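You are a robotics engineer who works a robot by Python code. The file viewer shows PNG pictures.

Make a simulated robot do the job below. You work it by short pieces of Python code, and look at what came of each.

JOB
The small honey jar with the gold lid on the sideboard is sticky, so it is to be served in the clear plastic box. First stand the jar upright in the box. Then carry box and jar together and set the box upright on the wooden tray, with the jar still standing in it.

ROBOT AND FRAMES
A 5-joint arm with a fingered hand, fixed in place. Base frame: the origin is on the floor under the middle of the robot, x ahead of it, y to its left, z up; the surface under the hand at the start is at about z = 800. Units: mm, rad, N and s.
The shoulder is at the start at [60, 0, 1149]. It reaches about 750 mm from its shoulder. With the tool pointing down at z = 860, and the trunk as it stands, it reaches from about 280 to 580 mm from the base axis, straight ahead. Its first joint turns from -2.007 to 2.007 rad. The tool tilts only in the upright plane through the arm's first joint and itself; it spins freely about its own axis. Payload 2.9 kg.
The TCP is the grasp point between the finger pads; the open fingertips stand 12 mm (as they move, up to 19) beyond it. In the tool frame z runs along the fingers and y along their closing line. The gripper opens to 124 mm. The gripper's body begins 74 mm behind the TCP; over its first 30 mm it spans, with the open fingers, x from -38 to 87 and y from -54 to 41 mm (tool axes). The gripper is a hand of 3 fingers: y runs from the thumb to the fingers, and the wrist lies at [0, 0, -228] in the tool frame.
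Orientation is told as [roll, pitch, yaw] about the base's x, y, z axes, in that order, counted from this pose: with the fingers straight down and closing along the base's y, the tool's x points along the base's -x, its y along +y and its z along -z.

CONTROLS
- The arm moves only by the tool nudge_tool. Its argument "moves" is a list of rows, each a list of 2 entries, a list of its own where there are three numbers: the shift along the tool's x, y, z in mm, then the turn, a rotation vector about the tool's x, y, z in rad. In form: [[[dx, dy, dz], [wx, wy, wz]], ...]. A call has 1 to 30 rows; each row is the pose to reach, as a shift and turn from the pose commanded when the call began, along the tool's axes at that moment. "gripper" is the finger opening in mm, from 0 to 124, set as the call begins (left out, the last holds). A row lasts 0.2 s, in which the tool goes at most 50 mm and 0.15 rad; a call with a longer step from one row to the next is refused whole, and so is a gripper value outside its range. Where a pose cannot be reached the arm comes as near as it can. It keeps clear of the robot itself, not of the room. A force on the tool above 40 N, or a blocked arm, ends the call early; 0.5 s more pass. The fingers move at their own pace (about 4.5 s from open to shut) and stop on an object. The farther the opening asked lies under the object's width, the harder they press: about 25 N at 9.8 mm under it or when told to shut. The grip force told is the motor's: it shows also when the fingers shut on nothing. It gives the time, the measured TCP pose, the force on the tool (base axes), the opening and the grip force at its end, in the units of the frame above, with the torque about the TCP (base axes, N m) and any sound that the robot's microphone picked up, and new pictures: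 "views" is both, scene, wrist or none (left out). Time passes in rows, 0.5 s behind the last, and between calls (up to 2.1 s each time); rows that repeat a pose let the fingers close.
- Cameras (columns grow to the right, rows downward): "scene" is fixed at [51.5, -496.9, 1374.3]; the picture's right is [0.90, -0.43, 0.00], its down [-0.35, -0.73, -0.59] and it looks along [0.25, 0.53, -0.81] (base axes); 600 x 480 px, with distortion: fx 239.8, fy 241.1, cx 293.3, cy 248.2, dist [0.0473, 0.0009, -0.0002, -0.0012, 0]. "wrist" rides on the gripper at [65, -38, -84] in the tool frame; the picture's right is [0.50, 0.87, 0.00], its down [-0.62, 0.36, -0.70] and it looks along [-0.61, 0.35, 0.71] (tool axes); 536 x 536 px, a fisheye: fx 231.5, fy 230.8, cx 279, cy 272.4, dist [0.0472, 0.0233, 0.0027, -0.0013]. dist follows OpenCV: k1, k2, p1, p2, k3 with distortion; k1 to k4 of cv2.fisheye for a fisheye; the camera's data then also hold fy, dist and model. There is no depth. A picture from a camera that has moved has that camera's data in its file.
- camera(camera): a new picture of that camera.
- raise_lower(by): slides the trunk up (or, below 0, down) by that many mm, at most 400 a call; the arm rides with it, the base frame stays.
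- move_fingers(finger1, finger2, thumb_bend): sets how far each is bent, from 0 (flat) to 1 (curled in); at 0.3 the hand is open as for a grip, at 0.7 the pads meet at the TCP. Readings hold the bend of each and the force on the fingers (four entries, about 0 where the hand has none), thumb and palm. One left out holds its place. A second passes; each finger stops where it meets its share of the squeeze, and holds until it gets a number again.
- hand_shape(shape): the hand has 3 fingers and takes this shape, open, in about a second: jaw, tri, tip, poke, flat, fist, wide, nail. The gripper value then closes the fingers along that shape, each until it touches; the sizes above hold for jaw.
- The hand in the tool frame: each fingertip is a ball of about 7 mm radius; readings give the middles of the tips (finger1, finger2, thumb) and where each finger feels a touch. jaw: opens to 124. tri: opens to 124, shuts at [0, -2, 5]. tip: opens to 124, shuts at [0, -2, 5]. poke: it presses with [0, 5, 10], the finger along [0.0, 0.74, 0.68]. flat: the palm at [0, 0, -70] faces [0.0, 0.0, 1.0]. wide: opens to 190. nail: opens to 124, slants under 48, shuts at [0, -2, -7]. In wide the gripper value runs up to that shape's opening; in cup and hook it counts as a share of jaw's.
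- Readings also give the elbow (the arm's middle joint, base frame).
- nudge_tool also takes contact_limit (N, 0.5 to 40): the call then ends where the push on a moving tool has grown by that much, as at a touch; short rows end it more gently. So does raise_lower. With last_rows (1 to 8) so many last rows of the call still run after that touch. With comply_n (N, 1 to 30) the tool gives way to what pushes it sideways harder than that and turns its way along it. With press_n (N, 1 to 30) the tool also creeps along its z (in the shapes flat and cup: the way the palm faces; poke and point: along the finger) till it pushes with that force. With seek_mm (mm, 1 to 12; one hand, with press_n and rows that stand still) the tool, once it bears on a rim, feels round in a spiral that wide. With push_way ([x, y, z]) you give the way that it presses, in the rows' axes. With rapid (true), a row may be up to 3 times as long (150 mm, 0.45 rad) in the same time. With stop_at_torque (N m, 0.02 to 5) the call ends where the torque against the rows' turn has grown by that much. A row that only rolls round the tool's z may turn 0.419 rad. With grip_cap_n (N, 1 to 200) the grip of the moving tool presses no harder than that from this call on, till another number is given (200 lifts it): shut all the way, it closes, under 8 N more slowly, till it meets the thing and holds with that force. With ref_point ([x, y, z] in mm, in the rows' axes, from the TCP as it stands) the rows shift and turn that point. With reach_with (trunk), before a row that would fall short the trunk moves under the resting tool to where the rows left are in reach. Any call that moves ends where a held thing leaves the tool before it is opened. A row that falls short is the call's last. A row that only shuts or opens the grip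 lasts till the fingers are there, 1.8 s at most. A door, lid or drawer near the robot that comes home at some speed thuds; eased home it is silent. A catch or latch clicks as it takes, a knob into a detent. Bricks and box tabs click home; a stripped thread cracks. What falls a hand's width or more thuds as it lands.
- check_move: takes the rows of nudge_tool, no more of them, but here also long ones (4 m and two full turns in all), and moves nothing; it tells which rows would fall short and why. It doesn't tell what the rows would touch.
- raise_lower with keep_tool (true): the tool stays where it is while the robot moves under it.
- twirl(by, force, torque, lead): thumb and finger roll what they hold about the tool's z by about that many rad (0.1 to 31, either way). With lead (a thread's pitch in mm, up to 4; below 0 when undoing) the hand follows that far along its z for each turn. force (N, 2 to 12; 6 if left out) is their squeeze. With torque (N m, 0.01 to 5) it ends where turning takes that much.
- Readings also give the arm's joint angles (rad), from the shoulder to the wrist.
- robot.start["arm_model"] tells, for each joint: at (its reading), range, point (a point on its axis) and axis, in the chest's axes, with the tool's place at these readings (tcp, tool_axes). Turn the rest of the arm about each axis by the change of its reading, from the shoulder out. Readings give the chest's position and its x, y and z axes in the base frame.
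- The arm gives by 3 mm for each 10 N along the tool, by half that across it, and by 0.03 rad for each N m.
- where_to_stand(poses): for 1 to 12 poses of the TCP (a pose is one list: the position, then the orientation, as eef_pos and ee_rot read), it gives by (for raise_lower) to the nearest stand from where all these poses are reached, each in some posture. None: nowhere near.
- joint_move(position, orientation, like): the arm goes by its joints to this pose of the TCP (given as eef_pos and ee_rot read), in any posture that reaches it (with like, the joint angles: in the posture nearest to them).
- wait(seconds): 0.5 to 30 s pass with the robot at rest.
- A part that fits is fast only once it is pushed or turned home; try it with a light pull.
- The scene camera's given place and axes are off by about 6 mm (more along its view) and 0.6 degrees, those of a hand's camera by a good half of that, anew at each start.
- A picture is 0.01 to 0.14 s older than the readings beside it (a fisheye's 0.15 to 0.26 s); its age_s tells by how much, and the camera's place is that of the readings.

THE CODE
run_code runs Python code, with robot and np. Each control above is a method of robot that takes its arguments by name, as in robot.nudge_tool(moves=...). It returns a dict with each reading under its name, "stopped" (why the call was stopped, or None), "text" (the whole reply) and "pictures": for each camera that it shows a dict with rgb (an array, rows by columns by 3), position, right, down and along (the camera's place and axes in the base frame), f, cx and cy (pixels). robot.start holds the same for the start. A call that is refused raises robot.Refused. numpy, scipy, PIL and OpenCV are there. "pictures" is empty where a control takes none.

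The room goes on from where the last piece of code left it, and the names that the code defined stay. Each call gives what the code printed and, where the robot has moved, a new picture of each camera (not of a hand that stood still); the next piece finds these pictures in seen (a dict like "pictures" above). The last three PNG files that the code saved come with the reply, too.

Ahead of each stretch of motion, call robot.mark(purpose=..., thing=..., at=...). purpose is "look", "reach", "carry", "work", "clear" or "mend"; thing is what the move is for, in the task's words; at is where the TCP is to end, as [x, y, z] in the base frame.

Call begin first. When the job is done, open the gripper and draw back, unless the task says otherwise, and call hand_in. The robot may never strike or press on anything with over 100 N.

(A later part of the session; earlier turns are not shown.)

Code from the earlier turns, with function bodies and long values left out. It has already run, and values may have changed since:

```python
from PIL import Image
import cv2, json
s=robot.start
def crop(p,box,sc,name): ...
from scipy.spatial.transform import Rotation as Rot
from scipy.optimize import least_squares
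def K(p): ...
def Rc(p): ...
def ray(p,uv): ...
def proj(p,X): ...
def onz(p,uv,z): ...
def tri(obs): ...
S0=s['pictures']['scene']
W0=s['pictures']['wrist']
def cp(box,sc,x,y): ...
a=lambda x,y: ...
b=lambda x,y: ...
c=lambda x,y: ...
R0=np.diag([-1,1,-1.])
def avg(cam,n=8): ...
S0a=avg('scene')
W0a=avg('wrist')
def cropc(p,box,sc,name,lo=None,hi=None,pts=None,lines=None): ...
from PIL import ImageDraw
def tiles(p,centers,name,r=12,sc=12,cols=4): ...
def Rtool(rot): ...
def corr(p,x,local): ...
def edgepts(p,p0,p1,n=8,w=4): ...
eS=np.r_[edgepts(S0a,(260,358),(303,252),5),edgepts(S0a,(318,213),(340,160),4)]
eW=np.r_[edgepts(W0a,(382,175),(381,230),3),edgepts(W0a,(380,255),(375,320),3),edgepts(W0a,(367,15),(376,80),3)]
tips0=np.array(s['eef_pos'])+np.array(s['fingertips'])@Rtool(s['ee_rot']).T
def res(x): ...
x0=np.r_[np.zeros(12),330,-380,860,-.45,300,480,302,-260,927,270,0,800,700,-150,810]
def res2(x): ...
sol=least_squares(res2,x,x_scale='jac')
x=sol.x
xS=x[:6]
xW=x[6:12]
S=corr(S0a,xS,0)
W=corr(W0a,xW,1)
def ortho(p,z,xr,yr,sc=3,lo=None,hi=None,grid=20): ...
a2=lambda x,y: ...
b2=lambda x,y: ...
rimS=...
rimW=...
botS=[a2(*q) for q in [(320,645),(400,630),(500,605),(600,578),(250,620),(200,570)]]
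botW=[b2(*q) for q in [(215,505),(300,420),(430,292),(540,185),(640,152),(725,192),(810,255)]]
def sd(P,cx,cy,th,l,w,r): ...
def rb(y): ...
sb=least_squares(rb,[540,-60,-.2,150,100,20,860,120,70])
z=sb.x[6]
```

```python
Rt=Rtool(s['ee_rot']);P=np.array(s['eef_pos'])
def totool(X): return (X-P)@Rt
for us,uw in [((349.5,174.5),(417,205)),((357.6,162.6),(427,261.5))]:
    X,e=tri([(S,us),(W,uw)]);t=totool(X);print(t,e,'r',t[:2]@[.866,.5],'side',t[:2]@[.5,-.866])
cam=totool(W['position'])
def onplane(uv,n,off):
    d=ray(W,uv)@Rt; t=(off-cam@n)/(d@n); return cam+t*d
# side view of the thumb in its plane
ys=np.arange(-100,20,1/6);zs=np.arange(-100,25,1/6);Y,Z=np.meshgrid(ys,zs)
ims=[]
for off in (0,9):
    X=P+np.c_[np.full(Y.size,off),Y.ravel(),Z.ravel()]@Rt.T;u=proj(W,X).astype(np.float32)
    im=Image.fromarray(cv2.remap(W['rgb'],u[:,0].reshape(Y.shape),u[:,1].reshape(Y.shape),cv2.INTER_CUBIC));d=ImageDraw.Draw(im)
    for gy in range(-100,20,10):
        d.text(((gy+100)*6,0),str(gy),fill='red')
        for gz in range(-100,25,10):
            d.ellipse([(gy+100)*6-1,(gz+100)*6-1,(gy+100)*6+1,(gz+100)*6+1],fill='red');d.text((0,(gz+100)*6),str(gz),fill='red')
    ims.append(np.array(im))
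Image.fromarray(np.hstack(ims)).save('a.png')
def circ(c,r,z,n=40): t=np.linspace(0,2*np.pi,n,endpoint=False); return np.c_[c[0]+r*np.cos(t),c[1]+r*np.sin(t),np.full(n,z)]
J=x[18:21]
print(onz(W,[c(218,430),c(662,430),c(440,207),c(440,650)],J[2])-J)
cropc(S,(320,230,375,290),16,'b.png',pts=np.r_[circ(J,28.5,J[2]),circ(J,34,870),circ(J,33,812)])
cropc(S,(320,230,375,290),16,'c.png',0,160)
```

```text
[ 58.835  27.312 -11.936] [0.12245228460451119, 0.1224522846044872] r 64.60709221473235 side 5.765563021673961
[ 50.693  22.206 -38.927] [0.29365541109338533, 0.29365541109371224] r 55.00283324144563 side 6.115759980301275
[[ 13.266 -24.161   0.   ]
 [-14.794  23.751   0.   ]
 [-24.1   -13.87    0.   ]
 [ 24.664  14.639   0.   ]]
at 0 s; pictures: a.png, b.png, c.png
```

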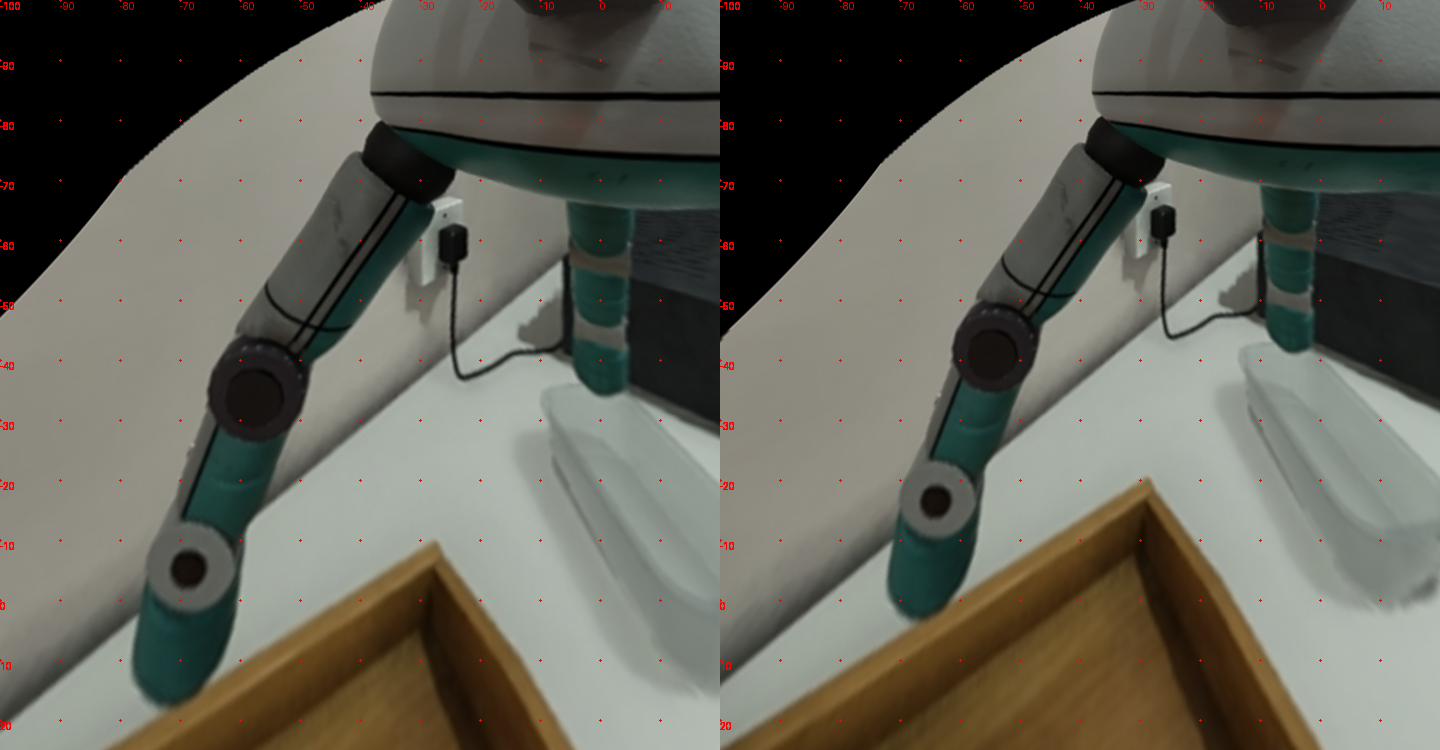

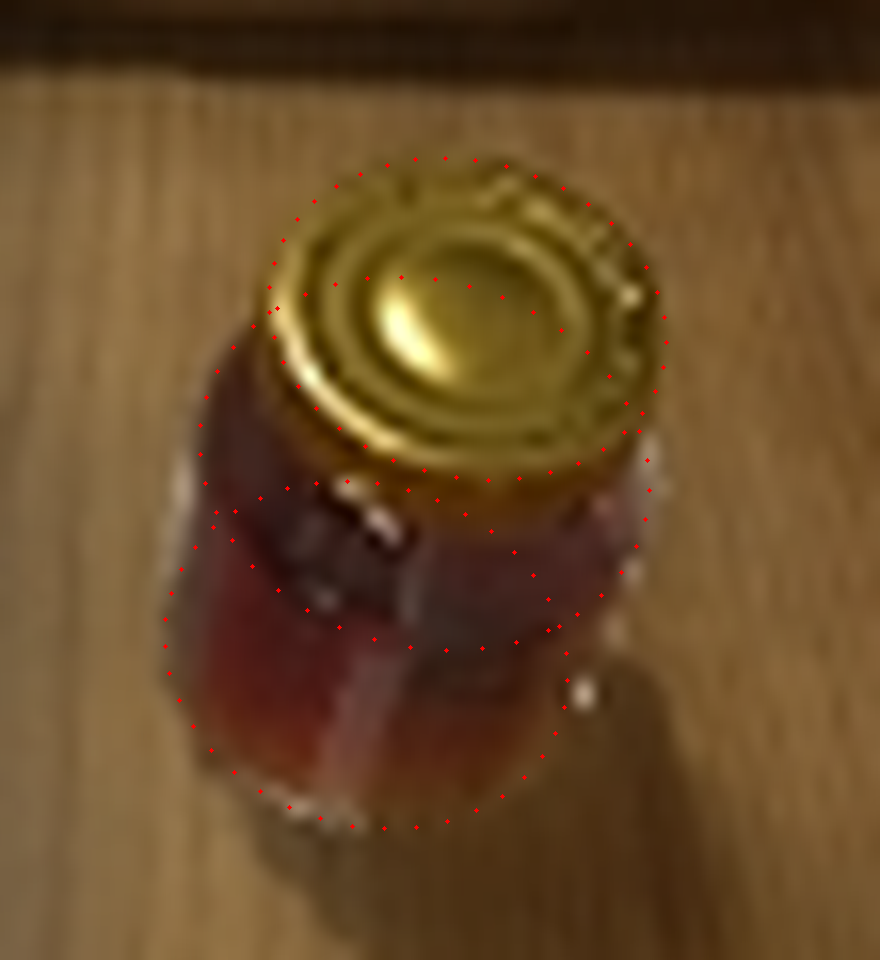

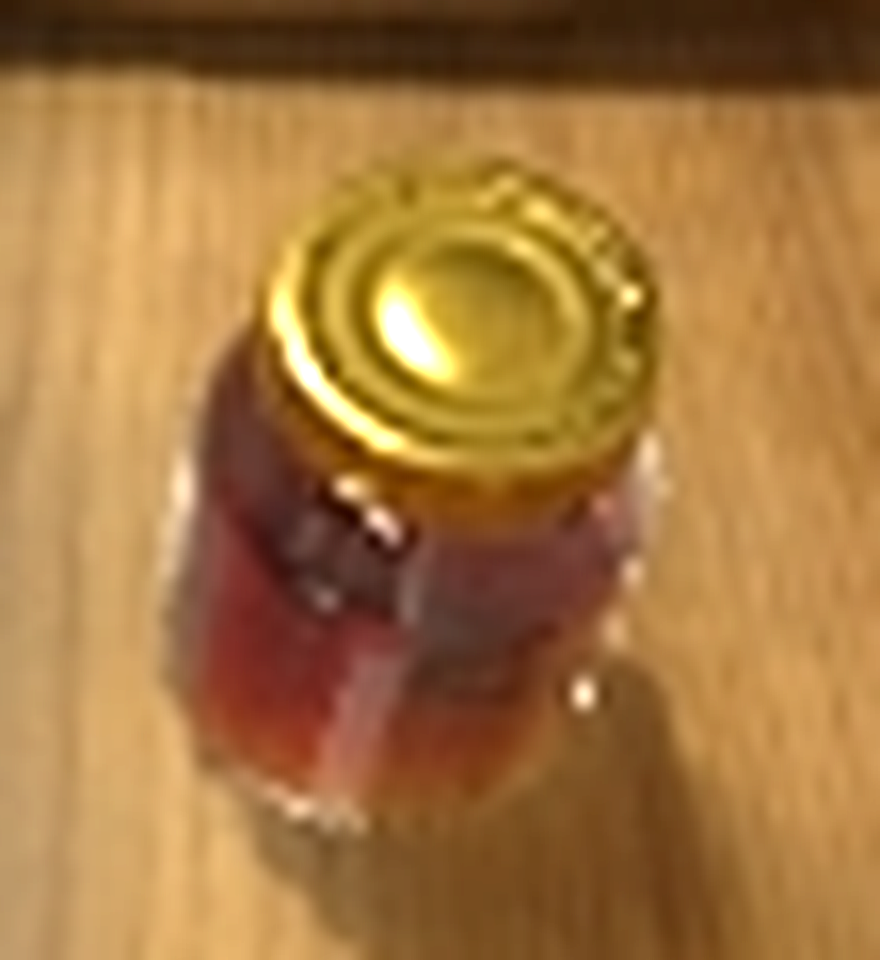

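```python
SH=np.array([60.3,0.3])
def az(p): return np.arctan2(p[1]-SH[1],p[0]-SH[0])
def Rpose(p,tilt,yaw):
    A=az(p); return Rot.from_rotvec(tilt*np.array([np.sin(A),-np.cos(A),0])).as_matrix()@Rot.from_euler('z',yaw).as_matrix()@R0
def state(r):
    p=np.array(r['eef_pos']);R=Rtool(r['ee_rot']);A=az(p)
    t=np.arcsin(R[:2,2]@[np.cos(A),np.sin(A)])
    Rz=Rot.from_rotvec(-t*np.array([np.sin(A),-np.cos(A),0])).as_matrix()@R@R0
    return np.r_[p,t,np.arctan2(Rz[1,0],Rz[0,0])]
def rows_from(r,Q):
    p=np.array(r['eef_pos']);R=Rtool(r['ee_rot'])
    return [[[float(v) for v in R.T@(q[:3]-p)],[float(v) for v in Rot.from_matrix(R.T@Rpose(q[:3],q[3],q[4])).as_rotvec()]] for q in Q]
from scipy.interpolate import BSpline
def path(r,ctrl,n):
    C=np.array([state(r)]+[np.array(q,float) for q in ctrl]);k=min(2,len(C)-1)
    t=np.r_[[0]*k,np.linspace(0,1,len(C)-k+1),[1]*k];D=BSpline(t,C,k)(np.linspace(0,1,400))
    sl=np.r_[0,np.cumsum(np.linalg.norm(np.diff(D,axis=0)*[1,1,1,200,200],axis=1))]
    f=(1-np.cos(np.pi*np.arange(1,n+1)/n))/2
    return np.array([np.interp(f*sl[-1],sl,D[:,i]) for i in range(5)]).T
def show(r):
    print(r['text']);print('state',state(r))
cur=s
B=sb.x.copy();ub=np.array([np.cos(B[2]),np.sin(B[2])])
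pj=B[:2]-15*ub
for tl in (0,.06):
    Q=np.array([[J[0],J[1],950,tl,az(J)+np.pi/6],[J[0],J[1],908,tl,az(J)+np.pi/6],[J[0],J[1],990,tl,az(J)+np.pi/6],[*pj,990,tl,az(pj)+np.pi/6],[*pj,900,tl,az(pj)+np.pi/6],[*(B[:2]-26*ub),850,0,az(pj)+np.pi/6],[*(B[:2]-26*ub),930,0,az(pj)+np.pi/6]])
    print(robot.check_move(moves=rows_from(cur,Q))['text'])
print('oven foot line',onz(W,[(364,311),(320,317.5),(290,322),(263,326)],812))
print(onz(S,[(351,156),(427,169)],812))
# oven top near corners in scene
for z in (960,1000,1040): print(z,onz(S,[(357,125),(441,137)],z))
```

```text
would fall short: row 4 (row 4: the arm is stretched; short by 7.0 mm and 0.017 rad; another posture of the arm reaches the last pose; with reach_with the robot looks for a place from which the rows are in reach)
fingertips at the last pose, as now bent (base frame): [[502.0, -52.0, 926.0], [611.0, -5.0, 926.0], [597.0, -123.0, 926.0]]
every row is in reach
fingertips at the last pose, as now bent (base frame): [[502.0, -52.0, 926.0], [611.0, -5.0, 926.0], [597.0, -123.0, 926.0]]
oven foot line [[601.606 163.274 812.   ]
 [678.176  78.342 812.   ]
 [733.022  22.162 812.   ]
 [785.968 -29.503 812.   ]]
[[600.828 157.029 812.   ]
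 [795.448 -33.514 812.   ]]
960 [[560.211 111.067 960.   ]
 [735.469 -61.989 960.   ]]
1000 [[ 510.148   51.403 1000.   ]
 [ 668.158 -104.622 1000.   ]]
1040 [[ 460.085   -8.26  1040.   ]
 [ 600.848 -147.255 1040.   ]]
at 0 s; pictures: scene, wrist
```

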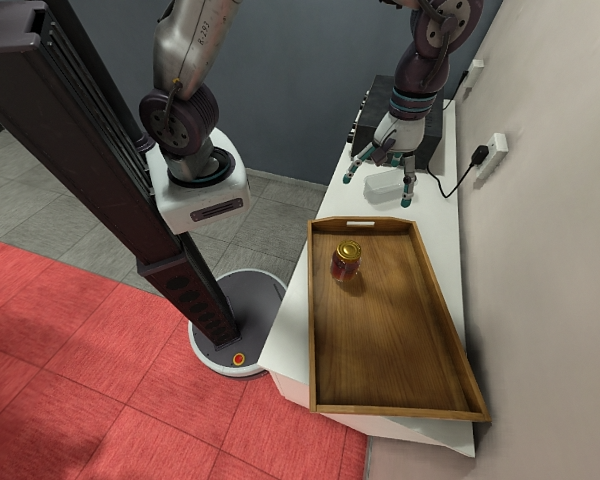

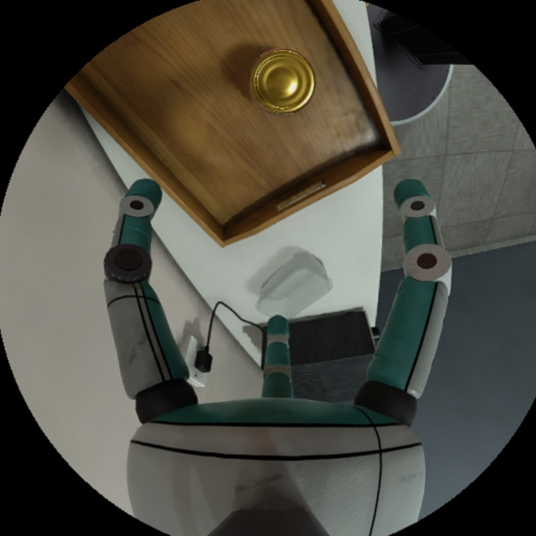

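```python
robot.mark(purpose='reach',thing='honey jar',at=[302,-257,908])
yj=az(J)+np.pi/6
Q=path(cur,[[J[0],J[1],1020,.06,yj],[J[0],J[1],945,.06,yj]],8)
cur=robot.nudge_tool(moves=rows_from(cur,Q),gripper=84);show(cur)
```

```text
time: 2.0
eef_pos: [299.7, -258.5, 946.5]
ee_rot: [-0.03, -0.052, -0.287]
wrist_force: [1.0, -0.7, -0.3]
ft_torque: [0.0, -0.01, 0.04]
grip_width: 83.8
gripper_force: 0.2
shape: jaw
bend: [0.43, 0.43, 0.44]
finger forces: [0.1, 0.0, 0.1, 0.1, 0.1, 0.0]
fingertips: [[42.3, 23.8, 4.9], [-42.0, 24.2, 5.1], [0.5, -48.8, 4.6]]
joint angles: [0.82, 0.658, 0.0, 2.011, 0.0, 0.414, -2.103]
elbow: [198.6, -152.4, 1361.7]
joints allow a turn about the tool's z of: [5.061, -0.873]
trunk travel left (down, up): [-690.0, 300.0]
chest position: [0.9, 0.5, 1148.9]
chest axes: [[1.0, 0.0, -0.0003], [0.0, 1.0, 0.0001], [0.0003, -0.0001, 1.0]]
state [ 299.7   -258.5    946.5      0.06    -0.288]
at 2 s; pictures: scene, wrist
```

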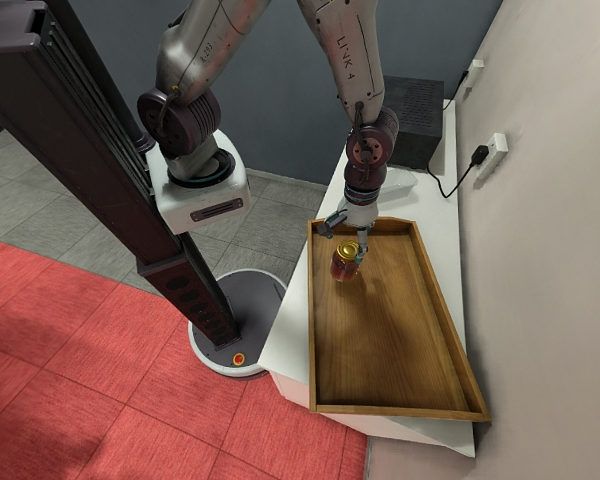

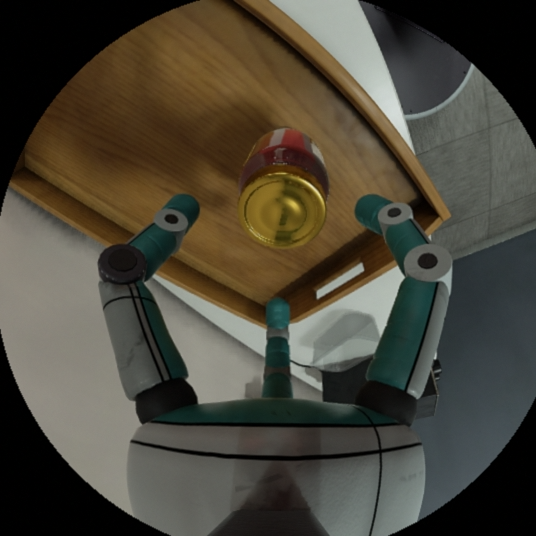

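```python
r_=robot.camera(camera='wrist');print(r_['text'])
W1=corr(avg('wrist',4),xW,1);S1=corr(avg('scene',4),xS,0)
print(W1['position'],seen['wrist']['position'])
cropc(W1,(220,115,350,260),7,'a.png',pts=np.r_[circ(J,28.2,J[2]),circ(J,36,865),circ(J,30,810)])
cropc(W1,(220,115,350,260),7,'b.png',0,170)
cropc(S1,(350,155,430,220),13,'c.png',120,230)
```

```text
taken
[ 224.324 -267.663 1029.343] [ 224.1 -269.6 1029.1]
at 2 s; pictures: a.png, b.png, c.png
```

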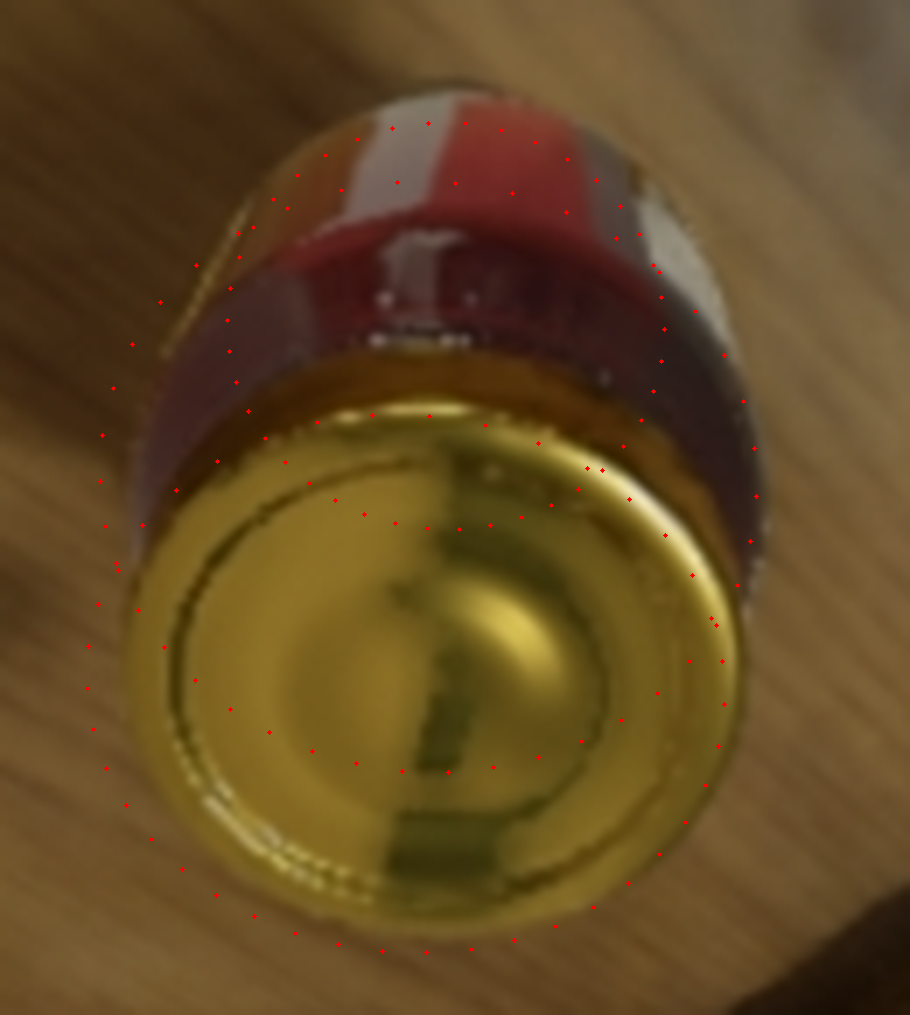

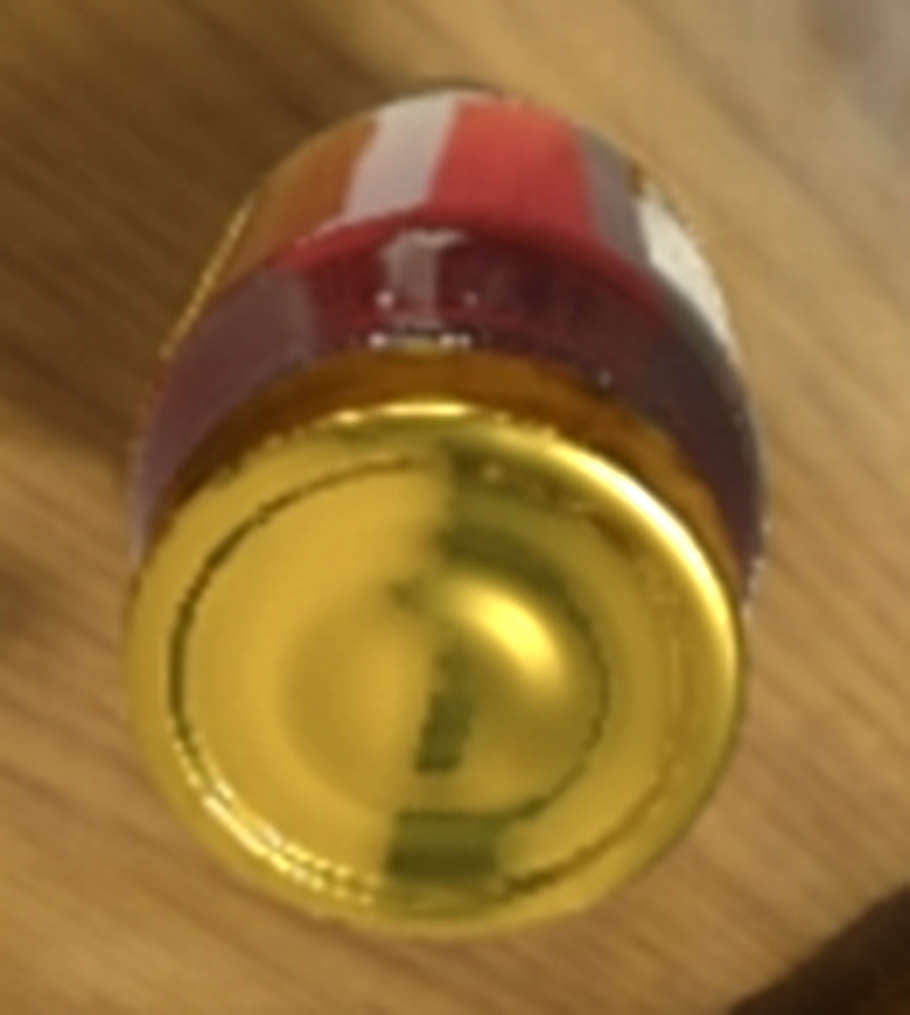

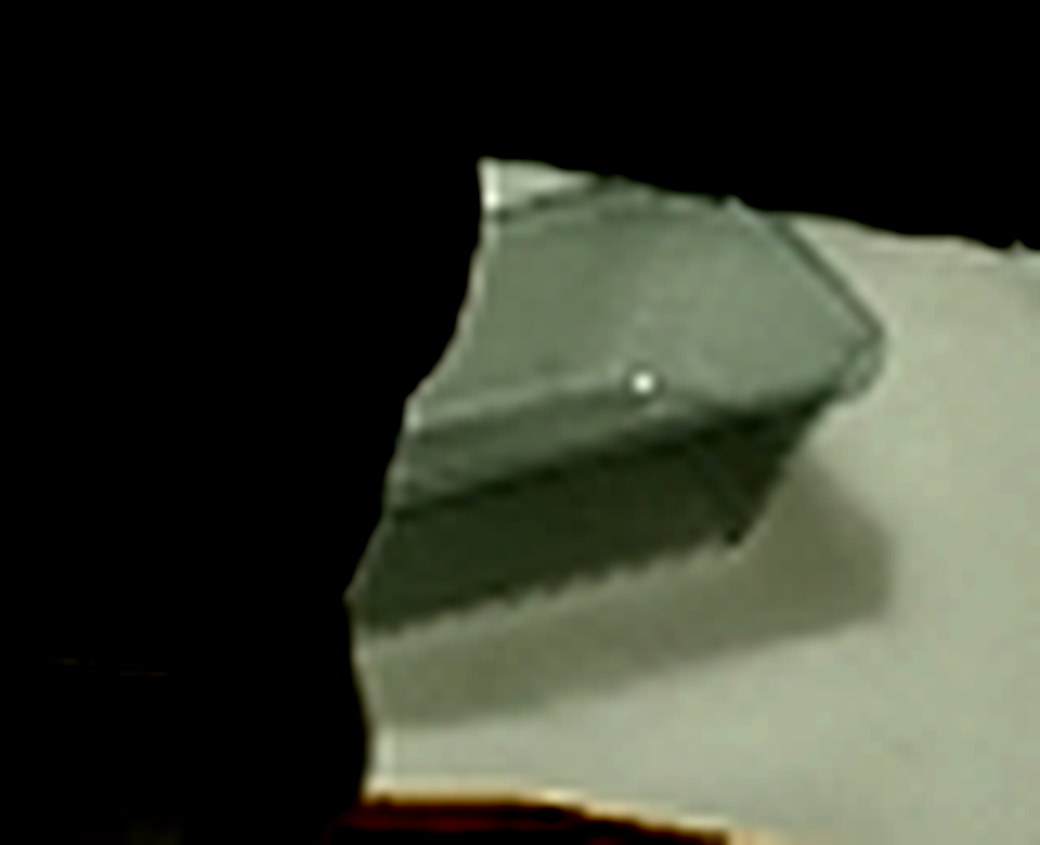

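```python
tiles(W1,[(447,216),(292,325),(15,181),(371,209),(184,209),(278,308),(318,294),(362,267)],'a.png',r=20,sc=8)
tiles(S1,[(360,257),(330,235),(362,231),(444,82)],'b.png')
cropc(W1,(290,295,400,385),9,'c.png',60,200)
```

```text
at 2 s; pictures: a.png, b.png, c.png
```

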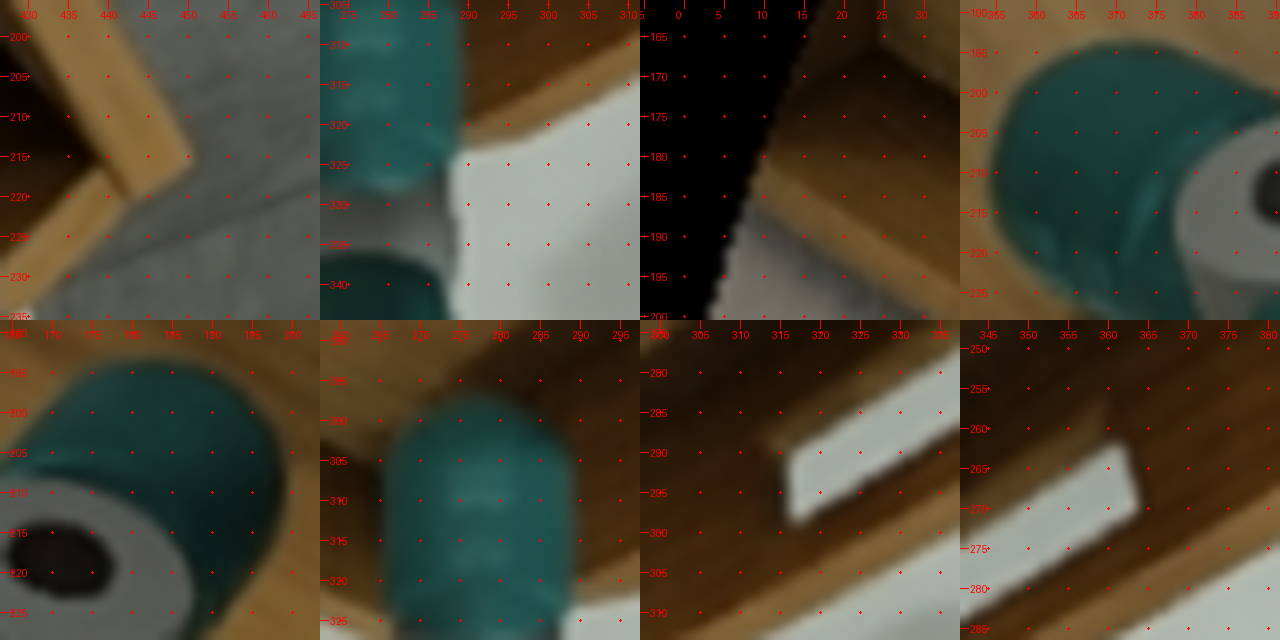

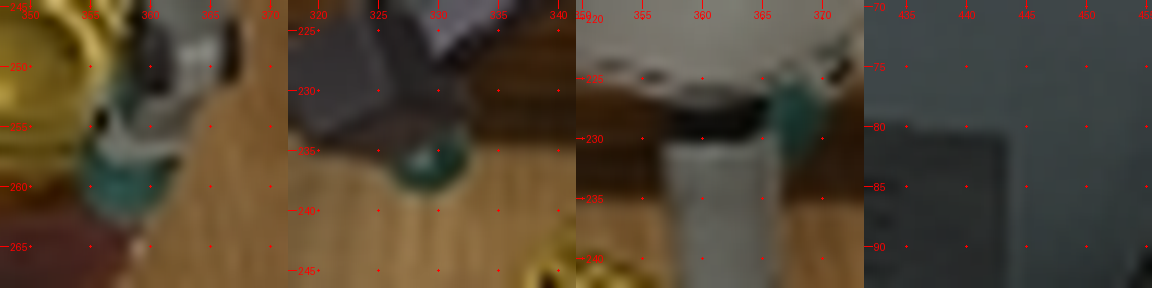

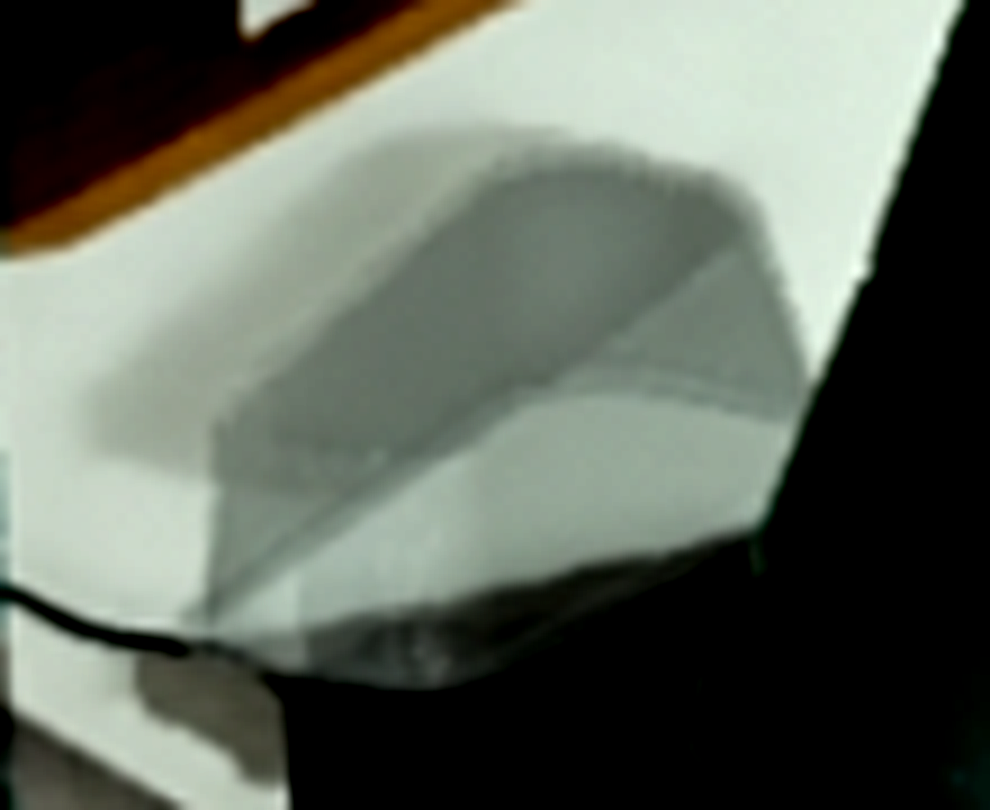

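```python
W1r=avg('wrist',4); r1=cur
print(W1r['position'])
tips1=np.array(r1['eef_pos'])+np.array(r1['fingertips'])@Rtool(r1['ee_rot']).T
d1=lambda x,y:cp((220,115),7,x,y)
lid1=[d1(*q) for q in [(122,680),(160,800),(280,900),(440,935),(600,893),(700,795),(745,670),(430,402),(260,450),(620,462)]]
lid0=[c(218,430),c(662,430),c(440,207),c(440,650)]
eW1=np.r_[edgepts(W1r,(364,12),(403,110),4)]
def res3(x):
    r=list(res2(x[:27]));S=corr(S0,x[:6],0);W=corr(W0,x[6:12],1);V=corr(W1r,x[6:12],1)
    V=corr(V,x[28:34],1); r+=list(x[28:31]/.7)+list(x[31:34]/.003)
    r+=list((proj(S,tips1[[0,2]])-[(329,235),(357.6,259.6)]).ravel()/.7)
    r+=list((proj(corr(W1r,x[6:12],1),tips1)-[(371,210),(277.3,308.3),(183,209.5)]).ravel()/1.5)
    cx,cy,z,th,wd,ln=x[12:18];u=np.array([np.cos(th),np.sin(th),0]);v=np.array([-u[1],u[0],0]);C=np.array([cx,cy,z])
    r+=list((proj(V,C-u*wd/2+v*ln/2)[0]-(451,215.7))/.6)
    for p,l in((V,lid1),(W,lid0)): r+=list((np.linalg.norm(onz(p,l,x[20])[:,:2]-x[18:20],axis=1)-x[27])/.5)
    Pq=onz(V,eW1,x[23]);r+=list((Pq[:,0]-x[21]-x[22]*Pq[:,1])/2)
    return np.array(r)
sol=least_squares(res3,np.r_[x[:27],28,np.zeros(6)],x_scale='jac');x=sol.x;print(x);print(sol.fun.round(1));print(np.sqrt(np.diag(np.linalg.inv(sol.jac.T@sol.jac))))
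xS=x[:6];xW=x[6:12];J=x[18:21]
S=corr(S0a,xS,0);W=corr(W0a,xW,1);W1=corr(corr(W1r,xW,1),x[28:34],1)
rimS+= [a2(800,228),a2(850,290),a2(760,420)];botS+=[a2(700,552),a2(735,542)]
sb=least_squares(rb,B);B=sb.x;print(B,sb.fun.round(1))
pts=np.r_[circ(J,x[27],J[2]),circ(J,x[27],J[2]-13),circ(J,35,J[2]-35),circ(J,35,820)]
cropc(W1,(220,115,350,260),7,'a.png',0,170,pts=pts)
cropc(S,(320,230,375,290),16,'b.png',0,170,pts=pts)
```

```text
[ 224.1 -269.6 1029.1]
[  -0.952    4.159    6.946   -0.008   -0.008    0.006   -0.589   -0.117
    0.762   -0.008    0.006    0.002  322.087 -355.612  839.377   -0.468
  310.858  460.218  303.028 -257.112  903.369  385.545    1.     799.706
  757.021 -164.462  804.195   28.318   -0.558    0.209   -0.185    0.
   -0.001   -0.   ]
[-0.2  0.8  0.8 -0.8 -0.8  0.5 -0.2 -0.   0.2 -1.4  1.   0.4  0.3 -0.8
 -0.2 -0.6 -0.  -0.1  2.5  0.8  2.6 -0.1  1.6 -0.1 -0.1  0.3  0.   0.1
  0.6 -0.2 -0.6  0.4  0.3 -0.1 -0.3  0.9 -0.7  1.   0.3  0.7 -0.1 -0.1
  0.3  0.  -0.2 -0.1 -0.1  0.   0.2  0.1 -0.  -0.4  0.1 -0.2  0.2 -0.1
 -0.1  0.1 -0.   0.   0.  -0.1  0.  -0.1 -0.8  0.3 -0.3  0.  -0.3 -0.1
  0.6  1.2  0.  -0.9 -2.9 -1.2 -1.4 -0.5 -1.5 -0.1 -0.  -0.2 -0.9  0.2
  0.3  0.3 -0.3 -1.3  0.8  0.5 -1.   0.4 -0.  -0.4  0.6  0.8  0.1  0.1
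  0.1  0.1]
[ 2.44   2.4    2.678  0.004  0.004  0.004  0.643  0.544  0.64   0.004
  0.004  0.003  1.647  1.125  2.697  0.004  2.766  3.163  0.715  0.617
  1.489  3.24   0.008  5.8   24.793  8.267 19.43   0.261  0.526  0.634
  0.595  0.003  0.002  0.003]
[596.176 -61.437  -0.117 162.216  93.408  27.289 857.667 143.901  70.278] [ 2.  -0.3 -0.8 -0.2 -0.2  0.9  2.  -1.1  0.4  1.8 -0.3 -1.9  1.5 -1.1
  0.3 -0.1 -0.1 -0.   0.3  0.3 -0.7 -0.1 -0.5 -0.1 -1.3  0.2  0.8 -1.5
 -0.3  0.5  0.5 -2.1 -0.3  0.3  0.3 -0.3  2.8  0.7  0.5  0.2 -0.   0.4
  0.5 -1.   0.3 -1.6  2.4]
at 2 s; pictures: a.png, b.png
```

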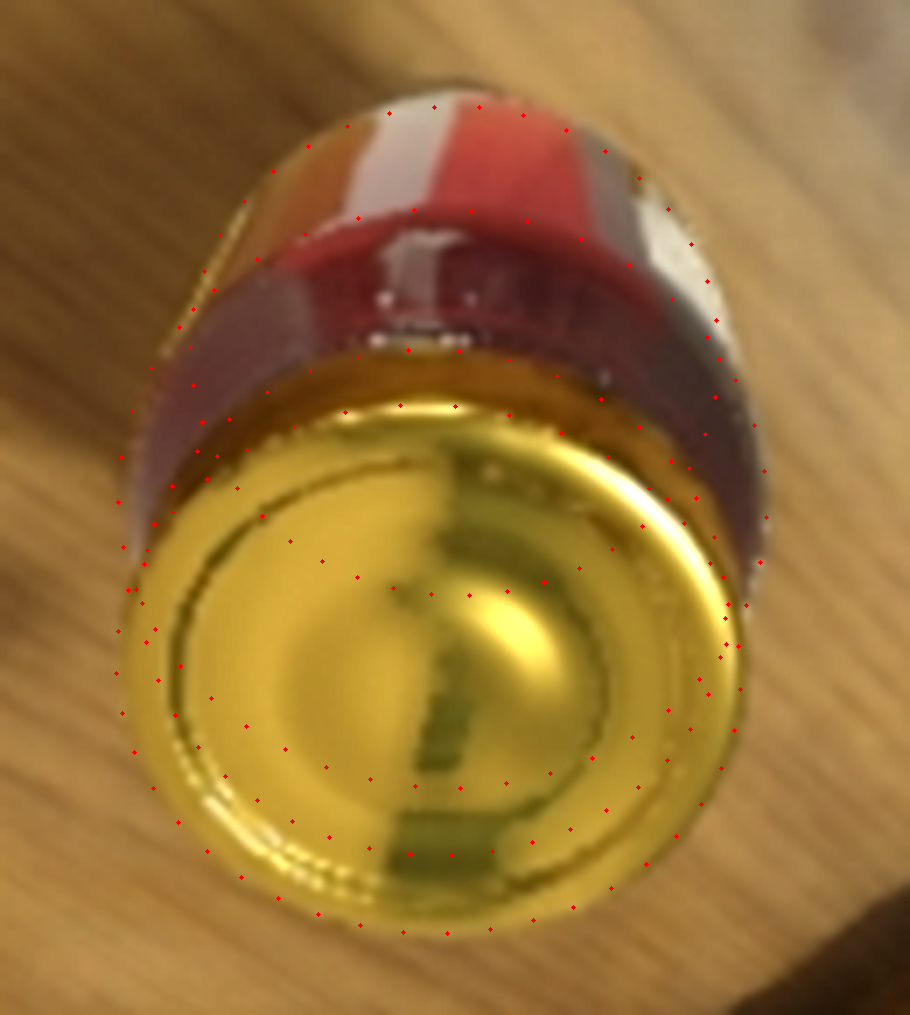

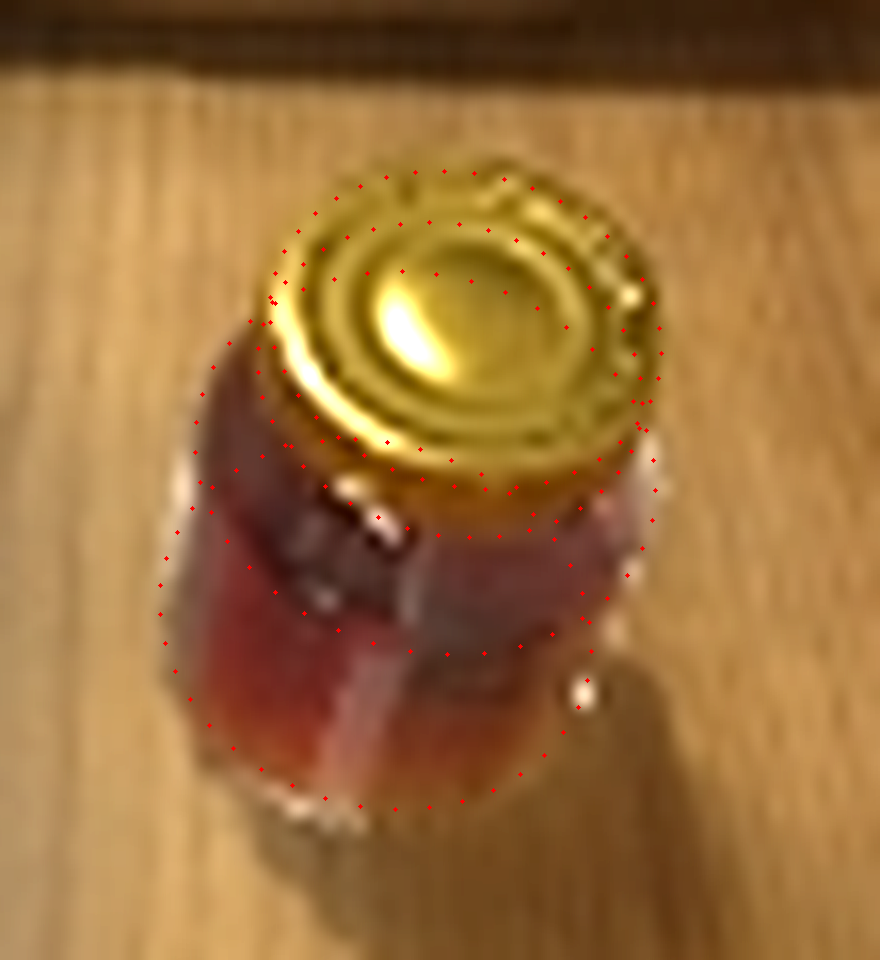

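```python
robot.mark(purpose='reach',thing='honey jar',at=[303,-257,899])
Q=path(cur,[[303.5,-256,925,.06,yj],[303.5,-256,898.5,.06,yj]],5)
cur=robot.nudge_tool(moves=rows_from(cur,Q),gripper=70);show(cur)
if np.linalg.norm(state(cur)[:3]-[303.2,-256.7,899])<2.6:
    cur=robot.nudge_tool(moves=[[[0,0,0],[0,0,0]]],gripper=40,grip_cap_n=22);show(cur)
```

```text
time: 3.5
eef_pos: [306.7, -255.0, 898.0]
ee_rot: [-0.03, -0.053, -0.296]
wrist_force: [-0.1, 0.5, -0.3]
ft_torque: [0.03, -0.05, 0.03]
grip_width: 68.9
gripper_force: 0.0
shape: jaw
bend: [0.48, 0.48, 0.48]
finger forces: [0.0, 0.0, 0.0, 0.0, 0.0, 0.1]
fingertips: [[34.9, 20.6, 4.7], [-36.0, 21.2, 4.3], [-0.5, -40.9, 4.1]]
joint angles: [0.803, 0.806, 0.0, 2.0, 0.0, 0.274, -2.077]
elbow: [225.1, -168.0, 1327.3]
joints allow a turn about the tool's z of: [5.061, -0.873]
trunk travel left (down, up): [-690.0, 300.0]
chest position: [0.9, 0.4, 1148.9]
chest axes: [[1.0, 0.0, -0.0003], [0.0, 1.0, 0.0001], [0.0003, -0.0001, 1.0]]
state [ 306.7   -255.     898.       0.061   -0.297]
at 3 s; pictures: scene, wrist
```

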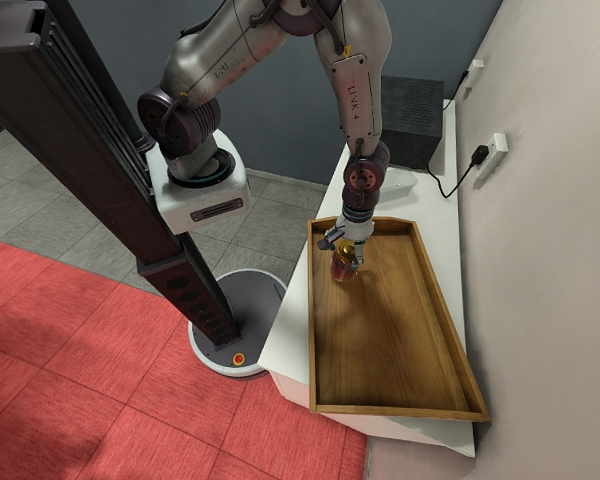

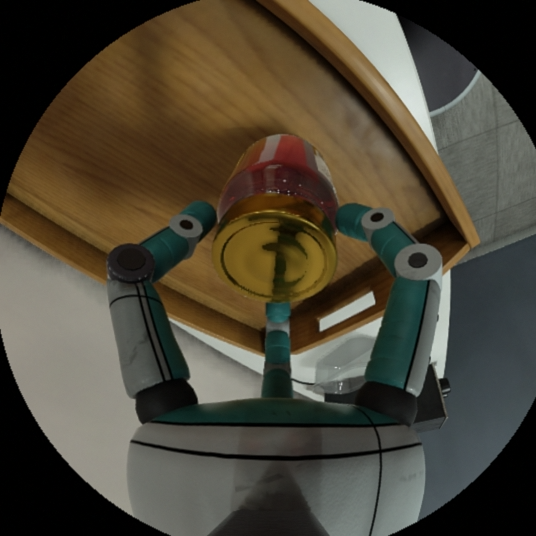

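```python
W2r=avg('wrist',3);r2=cur;W2=corr(W2r,xW,1)
print(W2r['position'],np.array(cur['eef_pos'])+Rtool(cur['ee_rot'])@[65,-38,-84], (W2r['position']-cur['eef_pos'])@Rtool(cur['ee_rot']),(W1r['position']-r1['eef_pos'])@Rtool(r1['ee_rot']),(W0['position']-s['eef_pos'])@Rtool(s['ee_rot']))
tips=np.array(cur['eef_pos'])+np.array(cur['fingertips'])@Rtool(cur['ee_rot']).T
cropc(W2,(170,120,390,335),5,'a.png',0,170,pts=np.r_[pts,tips])
```

```text
[ 229.8 -267.1  978.4] [ 229.957 -268.672  979.539] [ 65.669 -36.509 -82.939] [ 64.979 -34.615 -85.094] [ 63.585 -38.315 -84.775]
at 3 s; pictures: a.png
```

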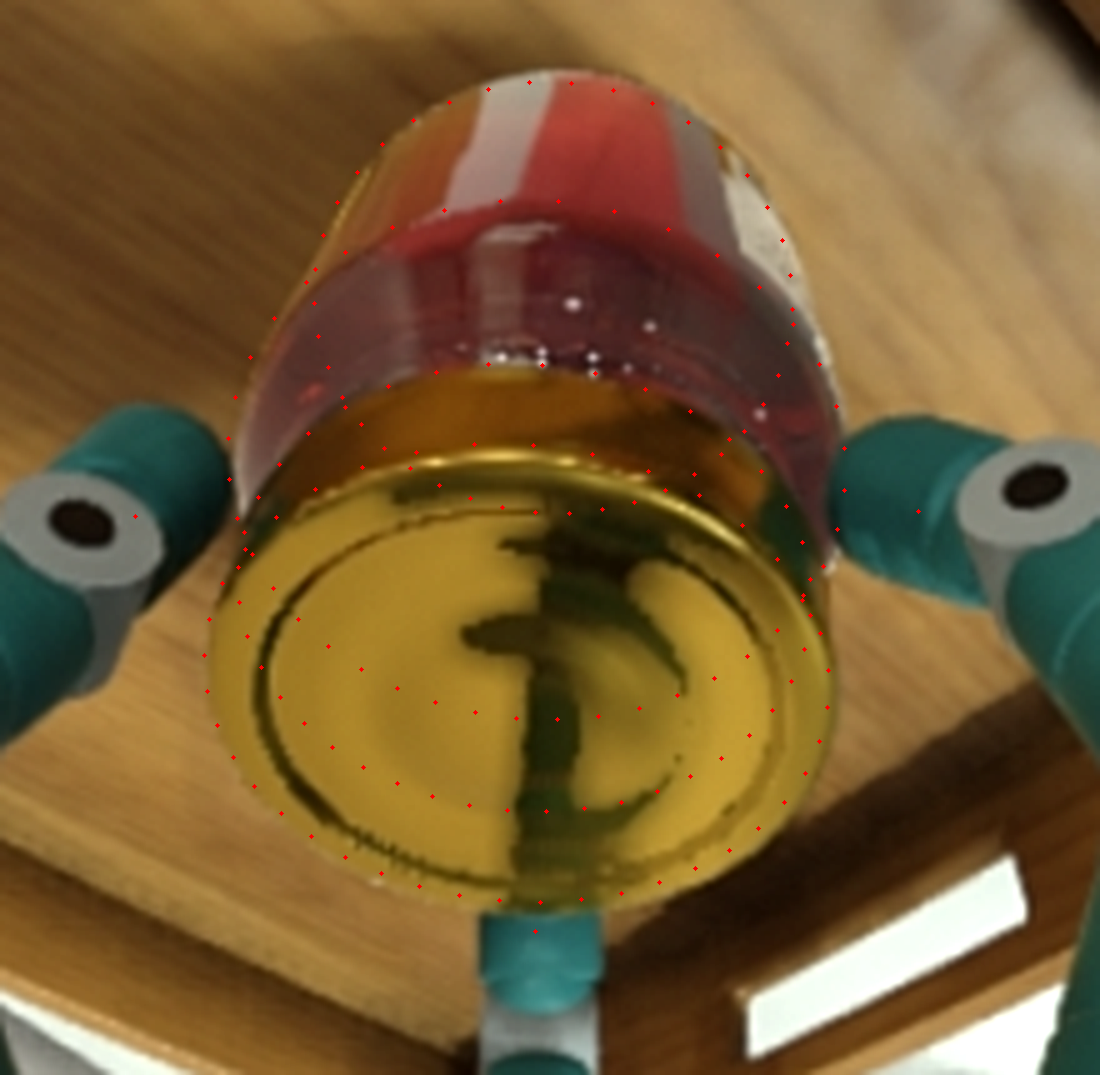

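```python
def fake(q):
    R=Rpose(q[:3],q[3],q[4]); return {'eef_pos':list(q[:3]),'ee_rot':list(Rot.from_matrix(R@R0).as_euler('xyz'))}
cmd=np.array([305.9,-254.0,897,.06,-.296])
def go(ctrl,n,hold=0,**kw):
    global cmd,cur
    f=fake(cmd);Q=path(f,ctrl,n);rows=rows_from(f,Q);rows+= [rows[-1]]*hold
    cur=robot.nudge_tool(moves=rows,**kw);show(cur)
    cmd=Q[-1] if not cur['stopped'] else state(cur)
    print('cmd',cmd,'stopped',cur['stopped'])
go([[303.1,-256.8,898.7,.06,-.296]],1,hold=5,gripper=42,grip_cap_n=22)
```

```text
time: 5.5
eef_pos: [303.0, -257.6, 899.1]
ee_rot: [-0.03, -0.053, -0.296]
wrist_force: [0.4, -0.4, -2.4]
mean force: [0.06, -0.45, 0.05]
ft_torque: [-0.02, 0.0, 0.01]
grip_width: 53.6
gripper_force: 21.9
shape: jaw
bend: [0.54, 0.54, 0.52]
finger forces: [19.6, 18.7, 0.0, 0.0, 19.4, 0.0]
fingertips: [[27.8, 16.5, 3.6], [-28.2, 16.3, 4.1], [0.0, -32.7, 3.9]]
touch: [[25.2, 14.8, 2.7], [-24.8, 14.5, 3.9], [-0.3, -29.2, 3.9]]
joint angles: [0.813, 0.799, 0.0, 2.004, 0.0, 0.278, -2.087]
elbow: [223.7, -171.9, 1328.7]
joints allow a turn about the tool's z of: [5.061, -0.873]
trunk travel left (down, up): [-690.0, 300.0]
chest position: [0.3, -0.7, 1147.4]
chest axes: [[1.0, 0.0, -0.0006], [0.0, 1.0, 0.0004], [0.0006, -0.0004, 1.0]]
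state [ 303.    -257.6    899.1      0.061   -0.297]
cmd [ 303.1   -256.8    898.7      0.06    -0.296] stopped None
at 5 s; pictures: scene, wrist
```

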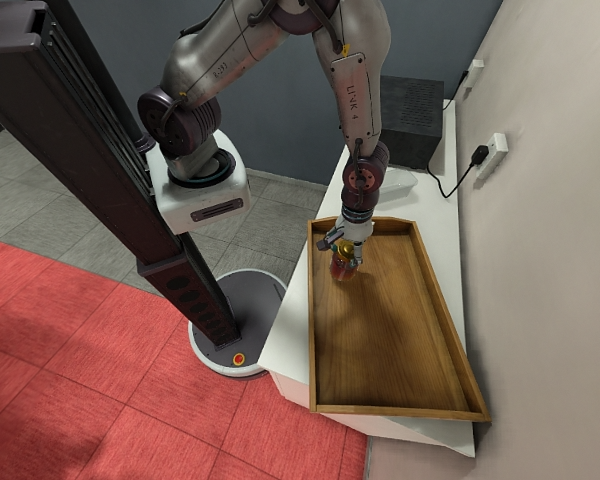

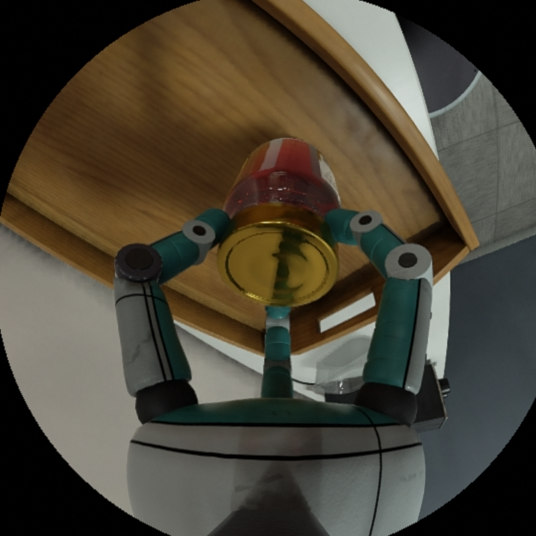

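```python
ub=np.array([np.cos(B[2]),np.sin(B[2])]);pj=B[:2]-17*ub
rel=cmd[4]-az(cmd);yb=az(pj)+rel
robot.mark(purpose='carry',thing='honey jar',at=[float(pj[0]),float(pj[1]),892])
ctrl=[[cmd[0],cmd[1],950,.06,cmd[4]],[cmd[0],cmd[1],995,.06,cmd[4]],[440,-160,998,.06,az([440,-160])+rel],[*pj,990,.06,yb],[*pj,968,.06,yb]]
Q=path(fake(cmd),ctrl,18);print(Q.round(2))
ck=robot.check_move(moves=rows_from(fake(cmd),Q))['text'];print(ck)
if ck.startswith('every'): go(ctrl,18)
```

```text
[[ 303.1  -256.8   902.18    0.06   -0.3 ]
 [ 303.1  -256.8   912.52    0.06   -0.3 ]
 [ 303.1  -256.8   929.4     0.06   -0.3 ]
 [ 303.1  -256.8   952.31    0.06   -0.3 ]
 [ 305.25 -255.28  979.81    0.06   -0.29]
 [ 327.14 -239.8   991.79    0.06   -0.22]
 [ 353.47 -221.18  995.65    0.06   -0.14]
 [ 381.72 -201.2   996.69    0.06   -0.06]
 [ 411.15 -180.31  996.91    0.06    0.03]
 [ 440.92 -159.08  996.61    0.06    0.1 ]
 [ 470.1  -138.19  995.83    0.06    0.17]
 [ 497.73 -118.32  994.64    0.06    0.24]
 [ 522.86 -100.19  993.02    0.06    0.29]
 [ 544.48  -84.58  990.11    0.06    0.33]
 [ 561.74  -72.12  985.55    0.06    0.37]
 [ 573.68  -63.5   979.04    0.06    0.39]
 [ 578.84  -59.77  971.42    0.06    0.4 ]
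 [ 579.29  -59.45  968.      0.06    0.4 ]]
every row is in reach
fingertips at the last pose, as now bent (base frame): [[550.0, -57.0, 963.0], [600.0, -36.0, 965.0], [593.0, -92.0, 965.0]]
time: 10.3
eef_pos: [579.0, -61.4, 967.6]
ee_rot: [-0.031, -0.049, 0.402]
wrist_force: [0.0, -0.5, -5.4]
ft_torque: [-0.02, -0.01, -0.03]
grip_width: 53.2
gripper_force: 21.9
shape: jaw
bend: [0.54, 0.53, 0.53]
finger forces: [20.8, 20.1, 0.0, 0.1, 17.7, 0.0]
fingertips: [[27.8, 16.5, 3.6], [-29.3, 17.7, 3.8], [0.3, -32.0, 4.6]]
touch: [[24.7, 16.4, 5.1], [-25.9, 14.8, 3.7], [0.0, -28.7, 3.3]]
joint angles: [0.119, 1.168, 0.0, 0.709, 0.0, 1.208, -2.093]
elbow: [338.8, -33.0, 1234.0]
joints allow a turn about the tool's z of: [5.061, -0.873]
trunk travel left (down, up): [-690.0, 300.0]
chest position: [2.0, 1.2, 1148.2]
chest axes: [[1.0, 0.0, -0.002], [0.0, 1.0, -0.0007], [0.002, 0.0007, 1.0]]
state [579.    -61.4   967.6     0.058   0.401]
cmd [579.292 -59.449 968.      0.06    0.403] stopped None
at 10 s; pictures: scene, wrist
```

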